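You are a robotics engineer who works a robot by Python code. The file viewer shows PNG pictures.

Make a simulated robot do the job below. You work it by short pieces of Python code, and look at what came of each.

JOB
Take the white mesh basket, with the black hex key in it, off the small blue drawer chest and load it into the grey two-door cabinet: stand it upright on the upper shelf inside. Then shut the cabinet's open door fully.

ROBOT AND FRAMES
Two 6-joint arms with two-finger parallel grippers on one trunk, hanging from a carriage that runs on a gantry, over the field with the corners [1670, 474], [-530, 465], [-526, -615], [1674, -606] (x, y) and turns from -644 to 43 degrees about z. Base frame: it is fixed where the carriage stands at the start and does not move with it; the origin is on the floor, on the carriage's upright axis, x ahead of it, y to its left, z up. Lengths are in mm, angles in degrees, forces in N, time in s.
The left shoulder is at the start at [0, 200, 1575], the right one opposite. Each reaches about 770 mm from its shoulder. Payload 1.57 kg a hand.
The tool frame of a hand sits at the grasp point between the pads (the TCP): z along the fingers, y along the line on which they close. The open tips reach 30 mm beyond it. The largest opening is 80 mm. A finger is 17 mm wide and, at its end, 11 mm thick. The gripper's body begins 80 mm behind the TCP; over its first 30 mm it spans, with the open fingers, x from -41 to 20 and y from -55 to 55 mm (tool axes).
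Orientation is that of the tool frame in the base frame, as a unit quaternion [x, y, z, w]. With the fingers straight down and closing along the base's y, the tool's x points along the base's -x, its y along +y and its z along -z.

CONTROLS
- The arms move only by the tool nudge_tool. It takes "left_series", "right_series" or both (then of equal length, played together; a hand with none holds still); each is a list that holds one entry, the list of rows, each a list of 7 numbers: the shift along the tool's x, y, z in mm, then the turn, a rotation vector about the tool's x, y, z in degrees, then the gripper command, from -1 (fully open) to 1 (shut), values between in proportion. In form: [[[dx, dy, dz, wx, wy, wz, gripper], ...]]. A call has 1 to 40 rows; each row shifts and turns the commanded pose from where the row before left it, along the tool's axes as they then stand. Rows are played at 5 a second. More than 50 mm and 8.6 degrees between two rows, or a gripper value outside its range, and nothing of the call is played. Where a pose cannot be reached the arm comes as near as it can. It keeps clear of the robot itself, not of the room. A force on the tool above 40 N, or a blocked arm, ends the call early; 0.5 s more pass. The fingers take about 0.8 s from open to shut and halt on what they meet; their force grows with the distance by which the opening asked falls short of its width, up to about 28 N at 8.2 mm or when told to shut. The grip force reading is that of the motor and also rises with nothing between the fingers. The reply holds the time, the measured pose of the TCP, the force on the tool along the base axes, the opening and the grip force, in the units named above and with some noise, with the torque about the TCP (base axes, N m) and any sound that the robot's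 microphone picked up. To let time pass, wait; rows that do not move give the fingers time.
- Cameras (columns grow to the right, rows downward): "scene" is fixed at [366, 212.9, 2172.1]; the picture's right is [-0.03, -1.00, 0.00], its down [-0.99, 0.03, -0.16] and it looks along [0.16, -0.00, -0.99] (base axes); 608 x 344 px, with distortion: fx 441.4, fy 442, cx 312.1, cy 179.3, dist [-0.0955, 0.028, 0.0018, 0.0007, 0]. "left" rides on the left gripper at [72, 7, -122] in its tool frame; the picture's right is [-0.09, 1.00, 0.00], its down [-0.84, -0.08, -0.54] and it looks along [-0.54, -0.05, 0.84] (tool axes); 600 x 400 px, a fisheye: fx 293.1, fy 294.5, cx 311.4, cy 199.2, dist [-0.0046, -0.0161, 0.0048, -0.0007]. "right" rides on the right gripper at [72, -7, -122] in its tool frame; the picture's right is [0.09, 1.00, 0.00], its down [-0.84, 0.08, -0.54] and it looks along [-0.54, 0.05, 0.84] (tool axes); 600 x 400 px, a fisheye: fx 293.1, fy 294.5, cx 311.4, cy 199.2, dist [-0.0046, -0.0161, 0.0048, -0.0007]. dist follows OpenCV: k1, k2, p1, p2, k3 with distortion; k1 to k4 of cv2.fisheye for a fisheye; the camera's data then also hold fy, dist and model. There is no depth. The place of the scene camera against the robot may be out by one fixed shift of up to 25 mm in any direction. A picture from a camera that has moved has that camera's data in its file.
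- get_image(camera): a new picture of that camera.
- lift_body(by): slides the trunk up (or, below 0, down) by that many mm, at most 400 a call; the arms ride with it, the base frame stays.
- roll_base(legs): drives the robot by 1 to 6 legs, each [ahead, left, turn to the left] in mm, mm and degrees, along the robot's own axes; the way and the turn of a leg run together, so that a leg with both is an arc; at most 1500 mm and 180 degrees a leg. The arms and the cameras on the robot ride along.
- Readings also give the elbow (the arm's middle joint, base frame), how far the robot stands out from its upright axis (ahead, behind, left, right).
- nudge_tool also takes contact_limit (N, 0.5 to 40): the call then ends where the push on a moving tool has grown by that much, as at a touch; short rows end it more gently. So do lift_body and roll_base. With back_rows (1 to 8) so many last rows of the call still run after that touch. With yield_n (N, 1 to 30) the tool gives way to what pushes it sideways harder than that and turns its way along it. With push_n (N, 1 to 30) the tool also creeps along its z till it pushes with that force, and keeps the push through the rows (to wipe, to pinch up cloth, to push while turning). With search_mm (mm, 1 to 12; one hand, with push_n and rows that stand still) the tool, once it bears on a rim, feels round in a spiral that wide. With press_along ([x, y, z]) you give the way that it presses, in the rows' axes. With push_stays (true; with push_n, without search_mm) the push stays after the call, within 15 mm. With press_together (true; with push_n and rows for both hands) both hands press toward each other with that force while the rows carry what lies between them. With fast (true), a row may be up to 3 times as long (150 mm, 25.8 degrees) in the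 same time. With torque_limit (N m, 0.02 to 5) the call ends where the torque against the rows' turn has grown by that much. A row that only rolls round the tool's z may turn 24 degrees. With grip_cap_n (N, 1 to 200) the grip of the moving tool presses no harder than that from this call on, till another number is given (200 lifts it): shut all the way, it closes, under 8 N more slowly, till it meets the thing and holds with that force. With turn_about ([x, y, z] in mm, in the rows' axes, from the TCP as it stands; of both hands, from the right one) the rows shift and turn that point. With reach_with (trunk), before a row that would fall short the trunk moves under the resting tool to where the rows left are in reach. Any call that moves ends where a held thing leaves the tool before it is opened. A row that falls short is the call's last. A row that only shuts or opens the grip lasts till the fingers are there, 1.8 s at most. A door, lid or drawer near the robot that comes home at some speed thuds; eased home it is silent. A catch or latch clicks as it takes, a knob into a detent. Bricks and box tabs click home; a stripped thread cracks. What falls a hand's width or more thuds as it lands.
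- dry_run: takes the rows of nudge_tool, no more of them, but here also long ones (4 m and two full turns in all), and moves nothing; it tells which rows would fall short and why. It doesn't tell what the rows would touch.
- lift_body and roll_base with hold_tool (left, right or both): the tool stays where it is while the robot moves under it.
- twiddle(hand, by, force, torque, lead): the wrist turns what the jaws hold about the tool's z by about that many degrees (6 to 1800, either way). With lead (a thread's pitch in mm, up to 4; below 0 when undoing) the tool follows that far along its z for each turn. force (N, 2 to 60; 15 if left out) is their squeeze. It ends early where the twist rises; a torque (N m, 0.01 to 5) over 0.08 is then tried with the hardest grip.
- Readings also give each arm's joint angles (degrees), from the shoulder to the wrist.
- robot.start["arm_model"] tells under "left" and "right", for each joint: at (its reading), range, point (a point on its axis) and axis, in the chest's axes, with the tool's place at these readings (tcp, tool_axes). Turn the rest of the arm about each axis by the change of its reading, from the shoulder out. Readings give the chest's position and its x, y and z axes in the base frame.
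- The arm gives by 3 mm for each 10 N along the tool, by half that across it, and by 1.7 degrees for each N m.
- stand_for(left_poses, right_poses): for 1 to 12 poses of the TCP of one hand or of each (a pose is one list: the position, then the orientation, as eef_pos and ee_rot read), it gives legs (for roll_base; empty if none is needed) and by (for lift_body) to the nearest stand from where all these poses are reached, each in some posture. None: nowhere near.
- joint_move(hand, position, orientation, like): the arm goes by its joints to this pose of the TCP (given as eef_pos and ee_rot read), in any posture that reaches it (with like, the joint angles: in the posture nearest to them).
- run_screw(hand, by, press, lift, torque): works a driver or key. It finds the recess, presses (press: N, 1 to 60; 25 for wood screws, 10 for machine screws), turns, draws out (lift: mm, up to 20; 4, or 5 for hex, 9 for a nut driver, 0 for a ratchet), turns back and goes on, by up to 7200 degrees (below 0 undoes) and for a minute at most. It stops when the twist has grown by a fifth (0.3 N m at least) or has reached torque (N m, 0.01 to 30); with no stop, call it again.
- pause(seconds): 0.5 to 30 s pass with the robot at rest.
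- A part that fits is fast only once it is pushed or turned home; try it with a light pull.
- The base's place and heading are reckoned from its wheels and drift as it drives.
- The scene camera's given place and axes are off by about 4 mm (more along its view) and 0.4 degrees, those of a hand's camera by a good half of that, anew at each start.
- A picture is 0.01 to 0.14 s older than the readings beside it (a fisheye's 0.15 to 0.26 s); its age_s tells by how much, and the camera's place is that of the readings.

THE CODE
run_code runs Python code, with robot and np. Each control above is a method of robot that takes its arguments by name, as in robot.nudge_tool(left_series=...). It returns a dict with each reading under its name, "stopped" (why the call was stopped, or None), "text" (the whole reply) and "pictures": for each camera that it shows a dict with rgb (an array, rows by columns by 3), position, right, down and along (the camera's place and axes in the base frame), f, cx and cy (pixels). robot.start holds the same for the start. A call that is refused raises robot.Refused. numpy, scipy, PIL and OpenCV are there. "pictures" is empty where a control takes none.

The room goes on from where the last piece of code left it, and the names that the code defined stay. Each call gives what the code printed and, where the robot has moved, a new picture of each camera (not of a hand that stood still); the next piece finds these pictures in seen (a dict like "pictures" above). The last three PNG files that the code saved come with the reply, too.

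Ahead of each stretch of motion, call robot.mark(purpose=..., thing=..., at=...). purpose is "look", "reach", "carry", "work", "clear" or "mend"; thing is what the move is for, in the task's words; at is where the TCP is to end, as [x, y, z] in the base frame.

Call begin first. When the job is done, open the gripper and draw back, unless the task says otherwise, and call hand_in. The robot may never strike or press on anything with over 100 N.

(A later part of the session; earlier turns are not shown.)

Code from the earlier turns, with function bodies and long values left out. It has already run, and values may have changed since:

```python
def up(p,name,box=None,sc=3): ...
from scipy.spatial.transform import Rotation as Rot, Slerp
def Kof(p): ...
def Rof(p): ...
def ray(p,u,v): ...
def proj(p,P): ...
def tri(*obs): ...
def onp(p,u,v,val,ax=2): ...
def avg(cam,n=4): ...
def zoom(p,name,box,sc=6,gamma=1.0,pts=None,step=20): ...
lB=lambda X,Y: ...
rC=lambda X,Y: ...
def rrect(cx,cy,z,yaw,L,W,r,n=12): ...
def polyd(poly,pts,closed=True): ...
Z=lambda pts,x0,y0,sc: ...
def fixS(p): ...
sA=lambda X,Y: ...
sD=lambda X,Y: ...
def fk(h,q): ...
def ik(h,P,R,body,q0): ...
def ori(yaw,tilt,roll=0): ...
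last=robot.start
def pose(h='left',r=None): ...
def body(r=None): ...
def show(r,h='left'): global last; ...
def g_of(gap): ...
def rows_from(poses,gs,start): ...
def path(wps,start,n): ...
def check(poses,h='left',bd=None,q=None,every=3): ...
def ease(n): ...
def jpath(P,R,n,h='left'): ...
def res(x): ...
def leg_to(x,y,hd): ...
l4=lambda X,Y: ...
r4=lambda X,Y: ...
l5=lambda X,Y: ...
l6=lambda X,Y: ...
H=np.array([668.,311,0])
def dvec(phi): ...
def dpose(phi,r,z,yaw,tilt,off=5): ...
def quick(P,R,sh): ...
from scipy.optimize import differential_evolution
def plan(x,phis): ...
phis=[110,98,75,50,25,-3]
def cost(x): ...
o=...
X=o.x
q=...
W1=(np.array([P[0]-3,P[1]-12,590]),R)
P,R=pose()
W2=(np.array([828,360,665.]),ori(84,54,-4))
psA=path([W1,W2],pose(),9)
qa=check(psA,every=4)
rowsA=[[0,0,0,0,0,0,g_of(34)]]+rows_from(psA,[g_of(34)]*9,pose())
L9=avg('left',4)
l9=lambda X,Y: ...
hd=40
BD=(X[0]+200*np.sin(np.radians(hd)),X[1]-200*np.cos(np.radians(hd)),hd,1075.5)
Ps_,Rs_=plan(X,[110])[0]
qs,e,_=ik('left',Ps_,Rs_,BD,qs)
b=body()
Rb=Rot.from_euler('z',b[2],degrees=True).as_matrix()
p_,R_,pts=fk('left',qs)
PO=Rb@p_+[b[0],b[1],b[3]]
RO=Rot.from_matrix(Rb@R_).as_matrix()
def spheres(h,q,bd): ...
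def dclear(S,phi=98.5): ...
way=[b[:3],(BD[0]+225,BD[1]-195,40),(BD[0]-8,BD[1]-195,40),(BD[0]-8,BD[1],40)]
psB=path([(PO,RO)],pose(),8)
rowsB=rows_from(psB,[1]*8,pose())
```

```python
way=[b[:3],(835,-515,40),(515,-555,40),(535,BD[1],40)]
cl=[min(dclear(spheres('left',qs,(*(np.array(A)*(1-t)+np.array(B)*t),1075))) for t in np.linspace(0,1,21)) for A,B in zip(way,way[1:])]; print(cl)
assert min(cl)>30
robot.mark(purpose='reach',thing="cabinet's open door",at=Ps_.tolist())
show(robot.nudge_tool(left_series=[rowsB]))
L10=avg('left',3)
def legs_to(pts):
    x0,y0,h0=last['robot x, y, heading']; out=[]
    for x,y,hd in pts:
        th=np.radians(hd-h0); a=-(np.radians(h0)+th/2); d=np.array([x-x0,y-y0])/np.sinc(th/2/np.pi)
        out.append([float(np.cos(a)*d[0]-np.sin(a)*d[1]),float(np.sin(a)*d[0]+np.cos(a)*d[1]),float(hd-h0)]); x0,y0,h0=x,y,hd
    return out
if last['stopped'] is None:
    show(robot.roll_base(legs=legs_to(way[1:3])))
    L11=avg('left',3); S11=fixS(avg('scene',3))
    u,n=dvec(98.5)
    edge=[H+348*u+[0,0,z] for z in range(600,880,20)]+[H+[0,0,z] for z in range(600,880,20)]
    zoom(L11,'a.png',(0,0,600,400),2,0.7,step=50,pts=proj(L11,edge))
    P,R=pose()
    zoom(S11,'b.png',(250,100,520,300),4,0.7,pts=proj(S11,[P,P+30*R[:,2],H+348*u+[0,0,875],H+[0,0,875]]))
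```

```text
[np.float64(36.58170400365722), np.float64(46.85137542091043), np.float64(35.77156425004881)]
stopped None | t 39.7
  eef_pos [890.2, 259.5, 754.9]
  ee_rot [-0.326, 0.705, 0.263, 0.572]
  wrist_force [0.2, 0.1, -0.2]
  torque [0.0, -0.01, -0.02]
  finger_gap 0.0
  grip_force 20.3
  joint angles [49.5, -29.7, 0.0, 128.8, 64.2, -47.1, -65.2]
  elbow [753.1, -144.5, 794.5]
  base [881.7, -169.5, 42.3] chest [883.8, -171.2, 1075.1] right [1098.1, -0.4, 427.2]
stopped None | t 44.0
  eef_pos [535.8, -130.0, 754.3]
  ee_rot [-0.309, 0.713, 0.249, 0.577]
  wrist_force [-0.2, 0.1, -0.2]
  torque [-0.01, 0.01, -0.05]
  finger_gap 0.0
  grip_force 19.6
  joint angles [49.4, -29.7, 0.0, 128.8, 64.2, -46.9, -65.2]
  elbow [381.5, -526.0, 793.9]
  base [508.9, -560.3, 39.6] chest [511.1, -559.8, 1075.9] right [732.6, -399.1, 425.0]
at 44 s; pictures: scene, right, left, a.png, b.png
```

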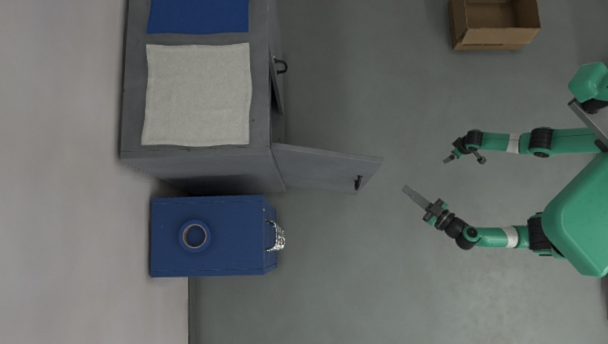

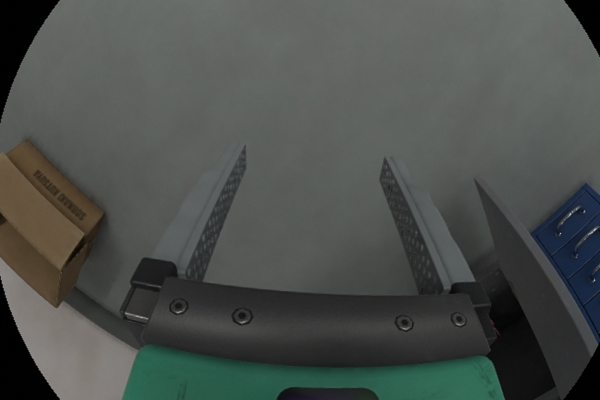

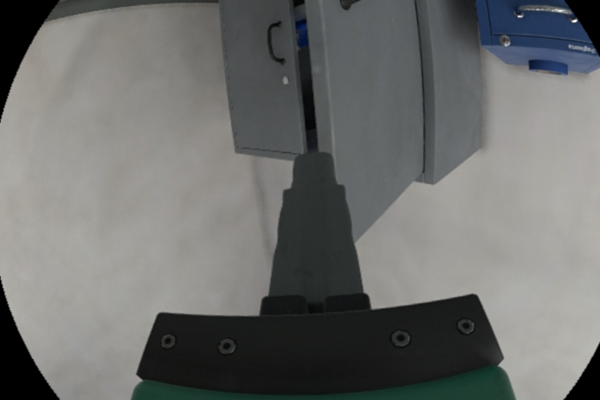

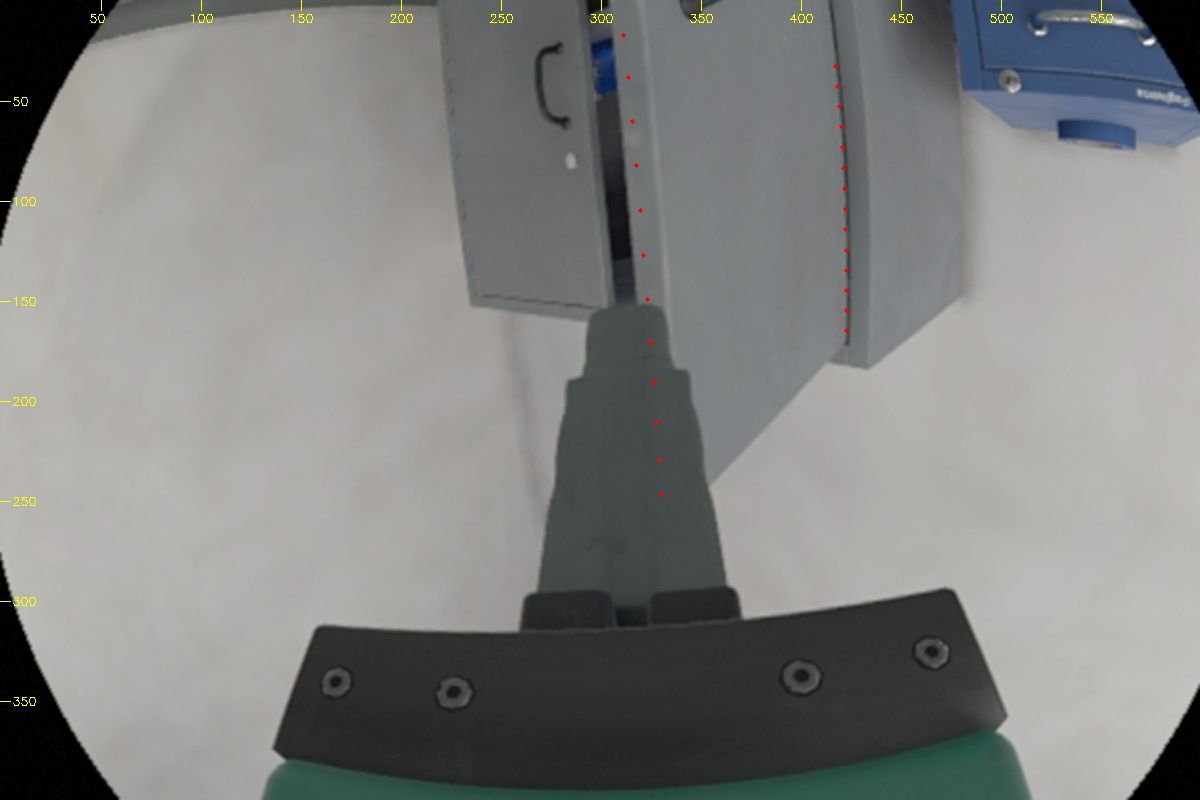

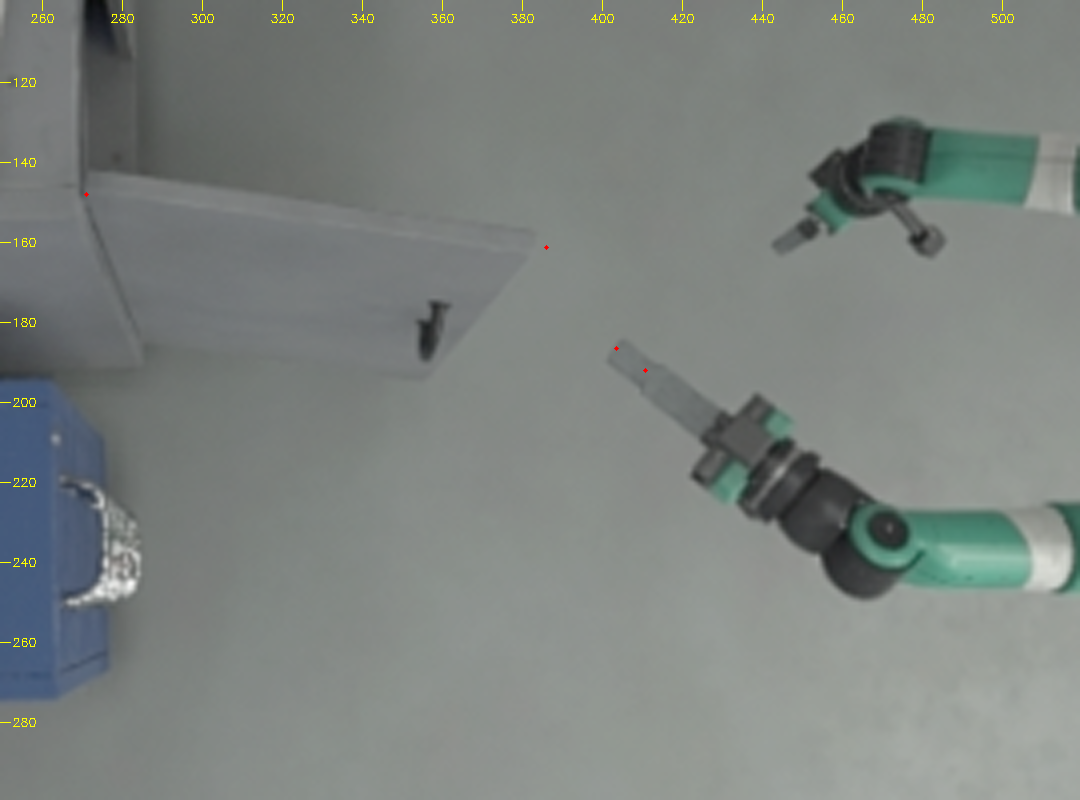

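```python
robot.mark(purpose='reach',thing="cabinet's open door",at=Ps_.tolist())
show(robot.roll_base(legs=legs_to([(538,BD[1]+2,39.6)])))
ph=[107,104,101.5,99.5,97.5,95,92,88,83.5,78.5,73.5,68.5,63.5,58.5,53.5,48.5,43.5,39,34.5,30.5,26.5,23,20,17,14.5,12.5,10.5,9,8]
ps=plan(X,ph); check(ps,every=5)
rows=rows_from(ps,[1]*len(ps),pose())
d=robot.dry_run(left_series=[rows])['text']; print(d)
if last['stopped'] is None and 'fall short' not in d:
    robot.mark(purpose='work',thing="cabinet's open door",at=plan(X,[0])[0][0].tolist())
    show(robot.nudge_tool(left_series=[rows]))
    S12=fixS(avg('scene',3)); zoom(S12,'a.png',(230,10,380,170),7,0.7)
```

```text
stopped None | t 46.3
  eef_pos [568.3, 86.8, 752.8]
  ee_rot [-0.309, 0.713, 0.249, 0.578]
  wrist_force [0.0, -0.3, -0.4]
  torque [0.04, 0.0, 0.02]
  finger_gap 0.0
  grip_force 20.7
  joint angles [49.4, -29.7, 0.0, 128.8, 64.2, -46.9, -65.2]
  elbow [409.0, -308.8, 793.1]
  base [542.9, -342.5, 39.4] chest [541.7, -342.0, 1075.6] right [764.1, -181.7, 425.8]
0 [577.5  75.8 755.9] [ 43.2 -32.5   0.  131.1  59.6 -41.  -60.8] err 0.0 elb [ 397.8 -321.   802.1] wr [428.2 -85.5 804.3]
5 [623.9  65.6 756.6] [ 16.3 -30.9   0.  131.8  17.6 -25.9 -17.7] err 0.0 elb [ 343.6 -292.4  798.5] wr [477.3 -96.5 810.2]
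10 [708.3  72.  757.8] [ -7.  -16.4   0.  125.4 -26.  -38.9  25.6] err 0.0 elb [ 370.  -216.4  775.6] wr [566.8 -91.3 820.6]
15 [795.3 117.3 759.2] [ -9.5   3.6   0.  108.5 -27.7 -45.7  27.1] err 0.0 elb [ 460.3 -161.8  775.4] wr [660.1 -46.9 832.6]
20 [849.9 184.2 760.5] [ -5.2  20.    0.   87.9 -24.3 -43.   24.9] err 0.0 elb [ 526.8 -111.8  802.5] wr [720.3  19.8 843. ]
25 [869.8 235.5 761.2] [ -1.2  30.4   0.   72.2 -21.5 -38.3  22.9] err 0.0 elb [558.  -75.3 831.2] wr [744.   71.2 849.5]
28 [873.5 252.8 761.5] [  0.2  33.8   0.   66.5 -20.7 -36.3  22.3] err 0.0 elb [566.1 -62.8 842.4] wr [748.9  88.6 851.6]
every row is in reach
stopped None | t 52.5
  eef_pos [872.5, 252.7, 762.5]
  ee_rot [-0.371, 0.75, 0.241, 0.491]
  wrist_force [-0.3, 0.4, 0.0]
  torque [0.01, 0.02, 0.02]
  finger_gap 0.0
  grip_force 20.5
  joint angles [0.2, 33.8, 0.0, 66.6, -20.0, -36.3, 21.8]
  elbow [568.8, -61.2, 843.9]
  base [543.0, -342.3, 39.4] chest [541.5, -342.2, 1076.1] right [764.9, -181.0, 425.8]
  !! heard: click
at 53 s; pictures: scene, right, left, a.png
```

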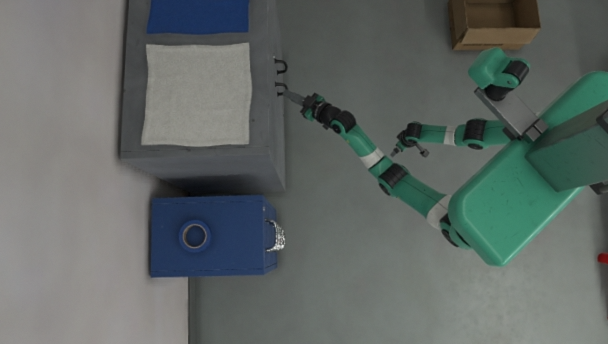

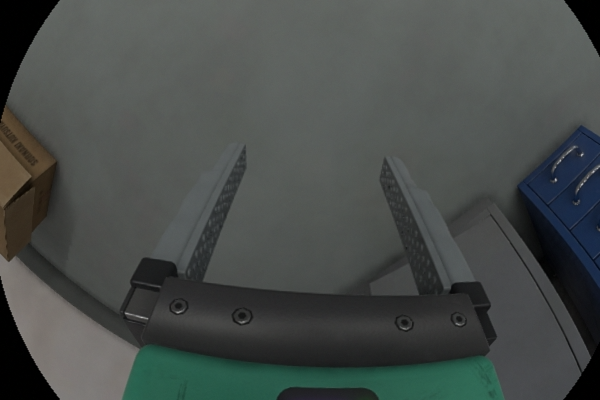

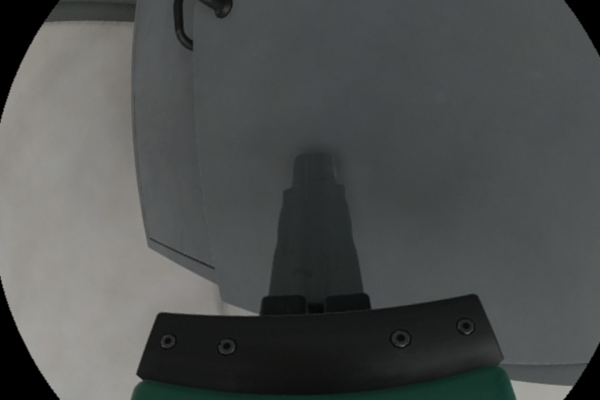

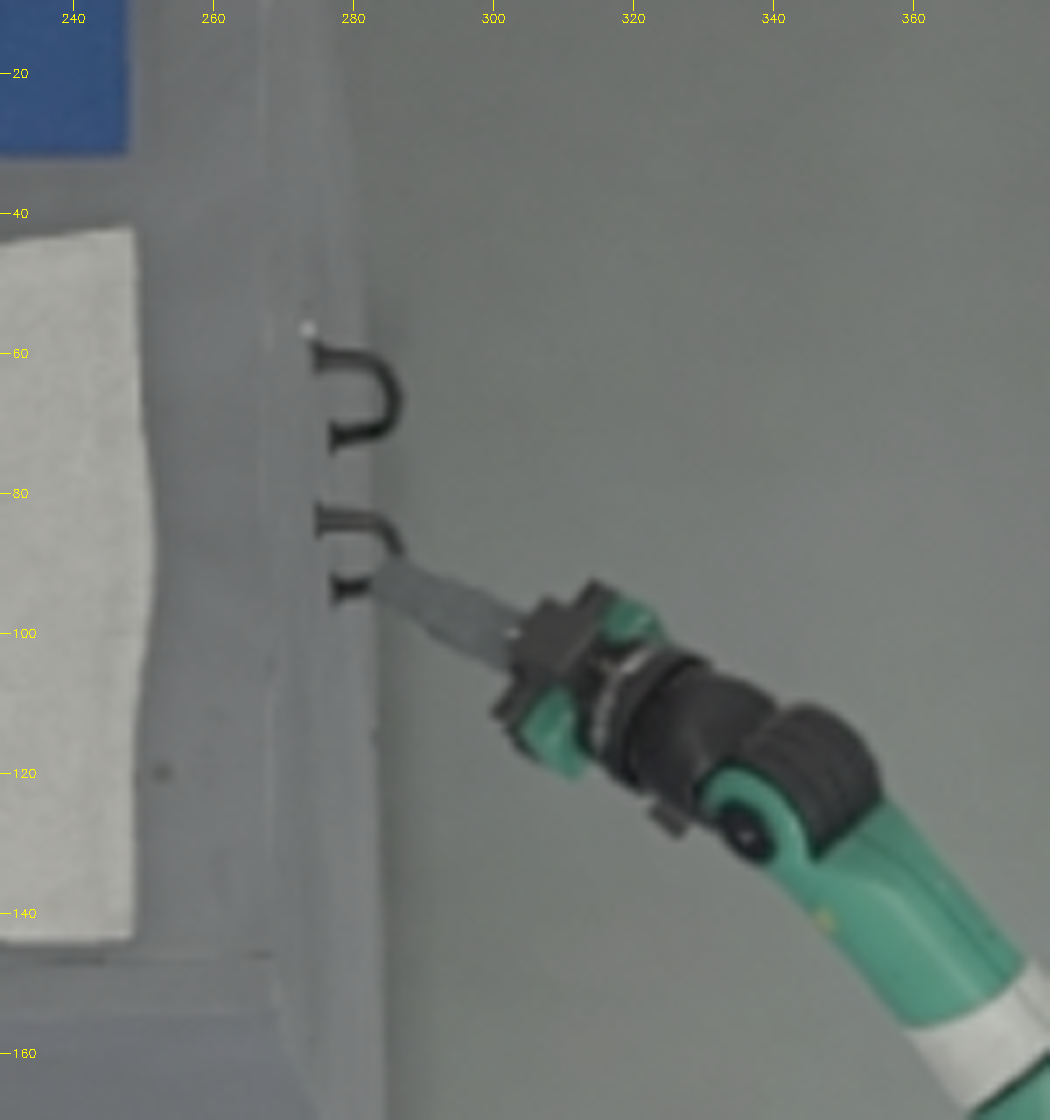

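```python
L13=avg('left',4);R13=avg('right',4);S13=fixS(avg('scene',4))
zoom(L13,'a.png',(0,0,600,400),2.5,0.7,step=50)
zoom(R13,'b.png',(340,160,600,400),4,0.7)
zoom(S13,'c.png',(255,40,305,120),12,0.7)
```

```text
at 53 s; pictures: a.png, b.png, c.png
```

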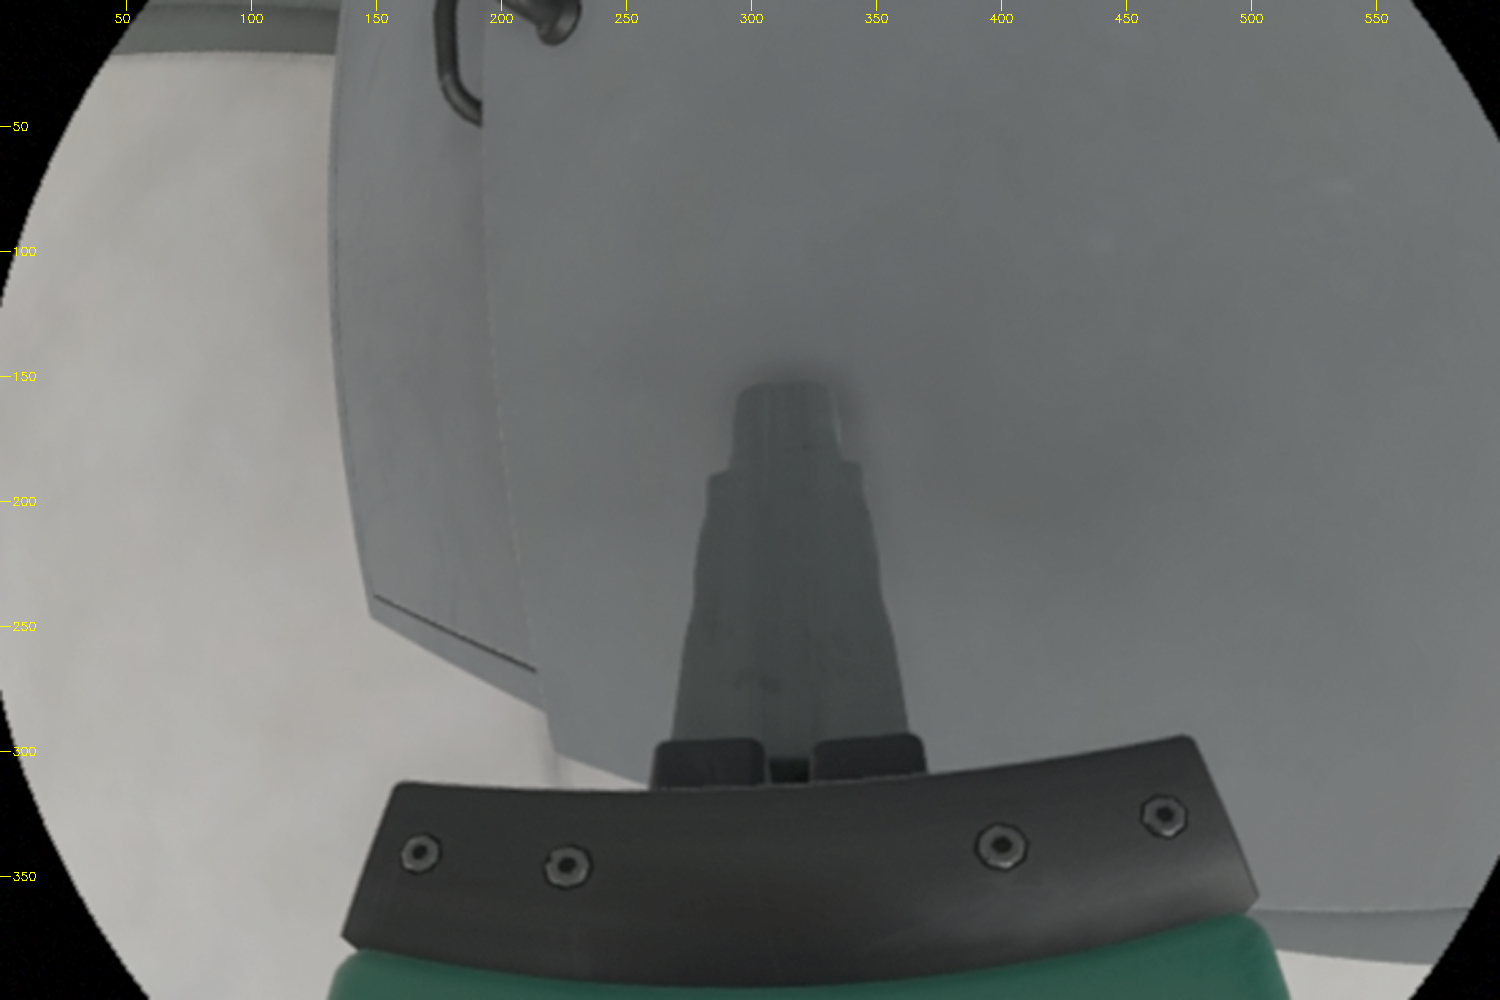

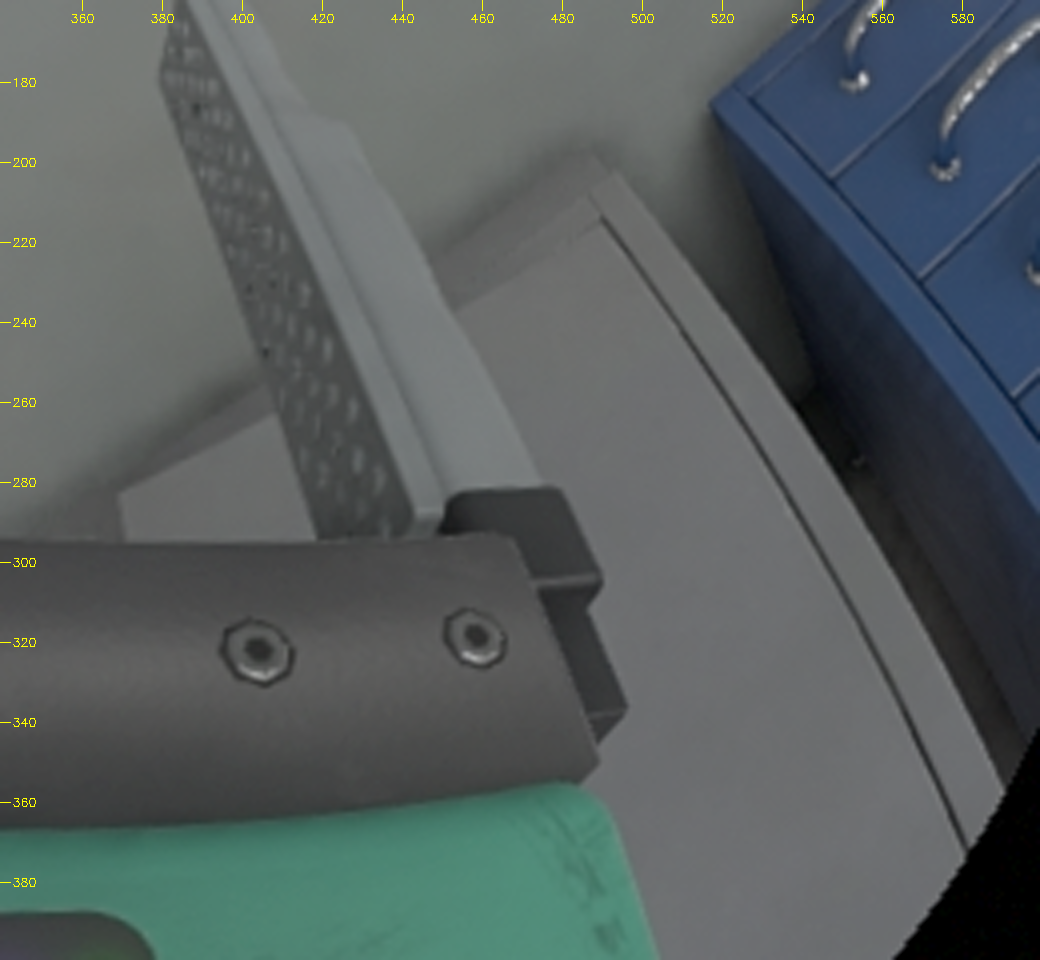

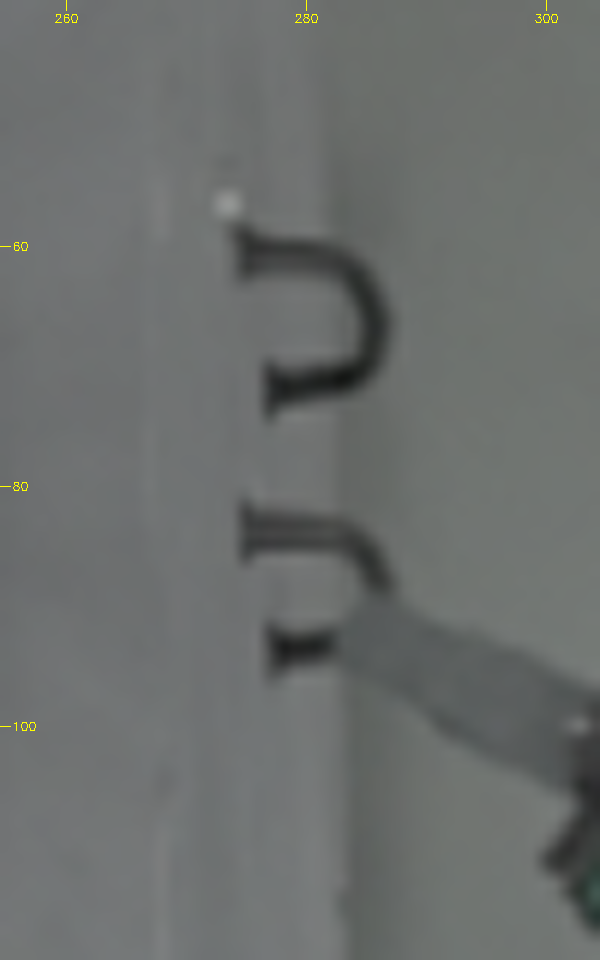

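```python
print(L13['age_s'],S13['age_s'])
show(robot.pause(seconds=1.0))
L13=avg('left',3);S13=fixS(avg('scene',3))
zoom(L13,'a.png',(0,0,600,400),2.5,0.7,step=50)
zoom(S13,'c.png',(255,40,305,120),12,0.7)
```

```text
0.22 0.02
stopped None | t 53.5
  eef_pos [872.5, 252.7, 762.4]
  ee_rot [-0.371, 0.75, 0.241, 0.491]
  wrist_force [1.0, 0.0, 0.7]
  torque [0.0, -0.01, -0.01]
  finger_gap 0.0
  grip_force 20.3
  joint angles [0.2, 33.8, 0.0, 66.6, -20.0, -36.3, 21.8]
  elbow [568.8, -61.2, 843.9]
  base [543.0, -342.3, 39.4] chest [541.5, -342.2, 1076.1] right [764.9, -181.0, 425.9]
at 54 s; pictures: scene, a.png, c.png
```

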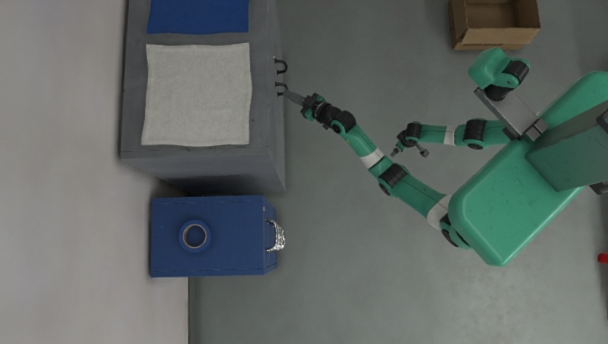

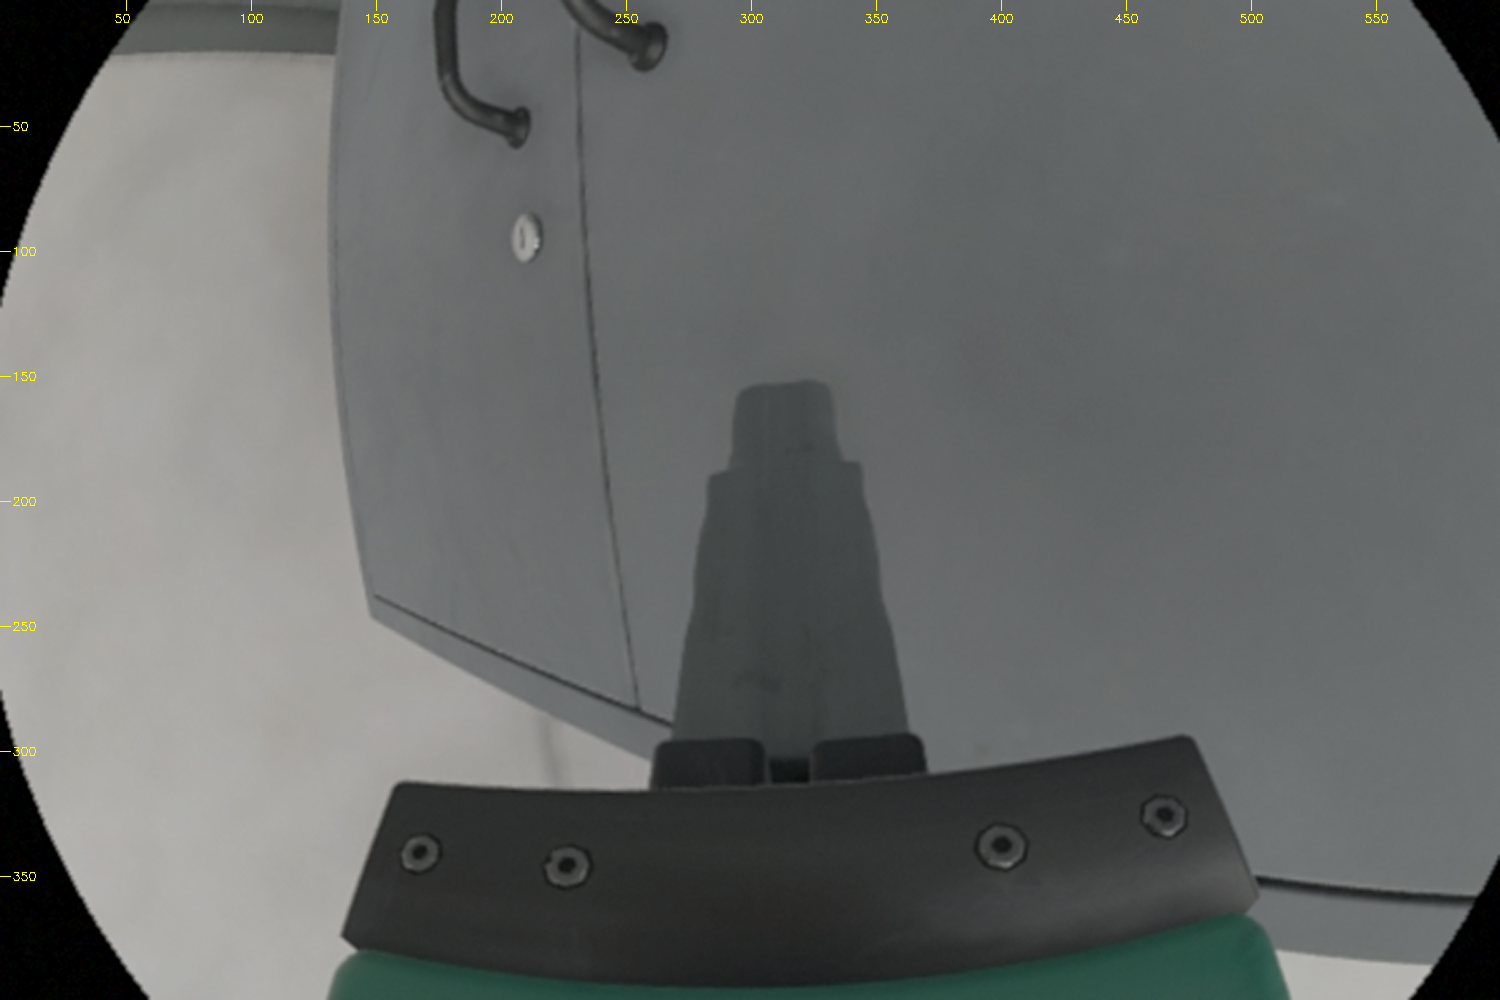

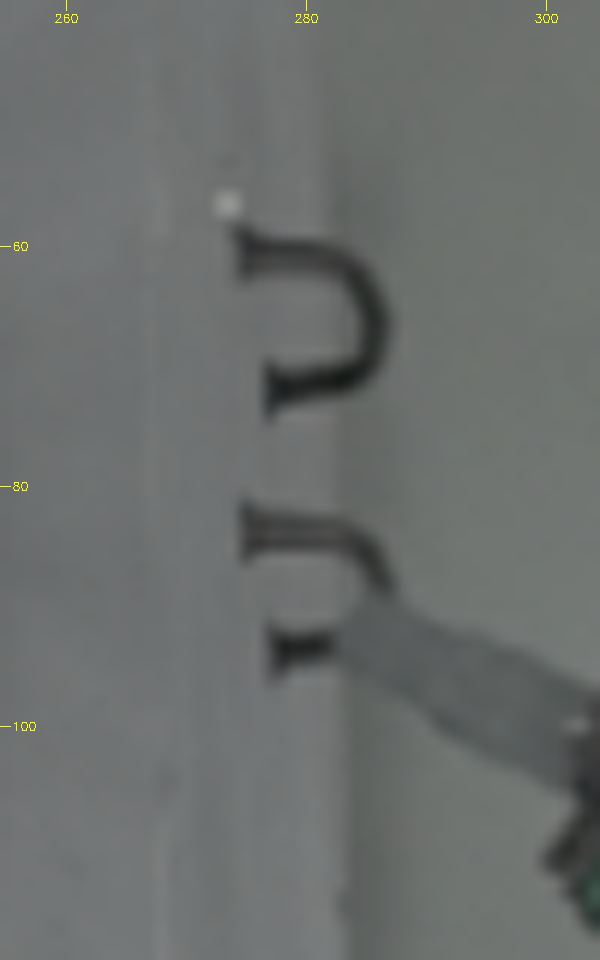

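```python
P,R=pose(); T=np.array([785,130,755.])
ps=path([(T,R)],pose(),7)
rows=rows_from(ps,[1,.6,0,-.6,-1,-1,-1],pose())
d=robot.dry_run(left_series=[rows])['text']; print(d)
if 'fall short' not in d:
    robot.mark(purpose='clear',thing="cabinet's door",at=T.tolist())
    show(robot.nudge_tool(left_series=[rows]))
```

```text
every row is in reach
stopped None | t 55.3
  eef_pos [787.1, 128.8, 756.1]
  ee_rot [-0.372, 0.75, 0.24, 0.491]
  wrist_force [-0.4, -0.2, 0.3]
  torque [-0.01, -0.01, 0.01]
  finger_gap 80.1
  grip_force 0.0
  joint angles [-7.6, 5.7, 0.0, 109.3, -23.9, -52.5, 23.9]
  elbow [470.8, -154.5, 777.7]
  base [543.0, -342.3, 39.4] chest [541.5, -342.2, 1076.1] right [764.9, -181.0, 425.9]
at 55 s; pictures: scene, left
```

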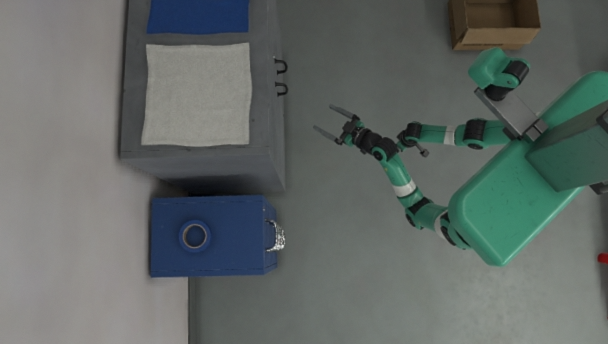

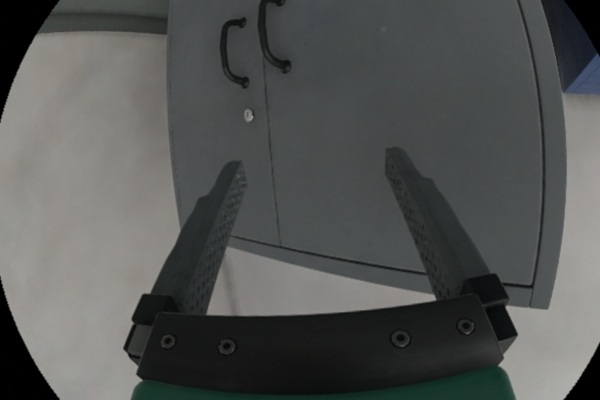

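Request:
hand_in()

```text
Handed in.
```

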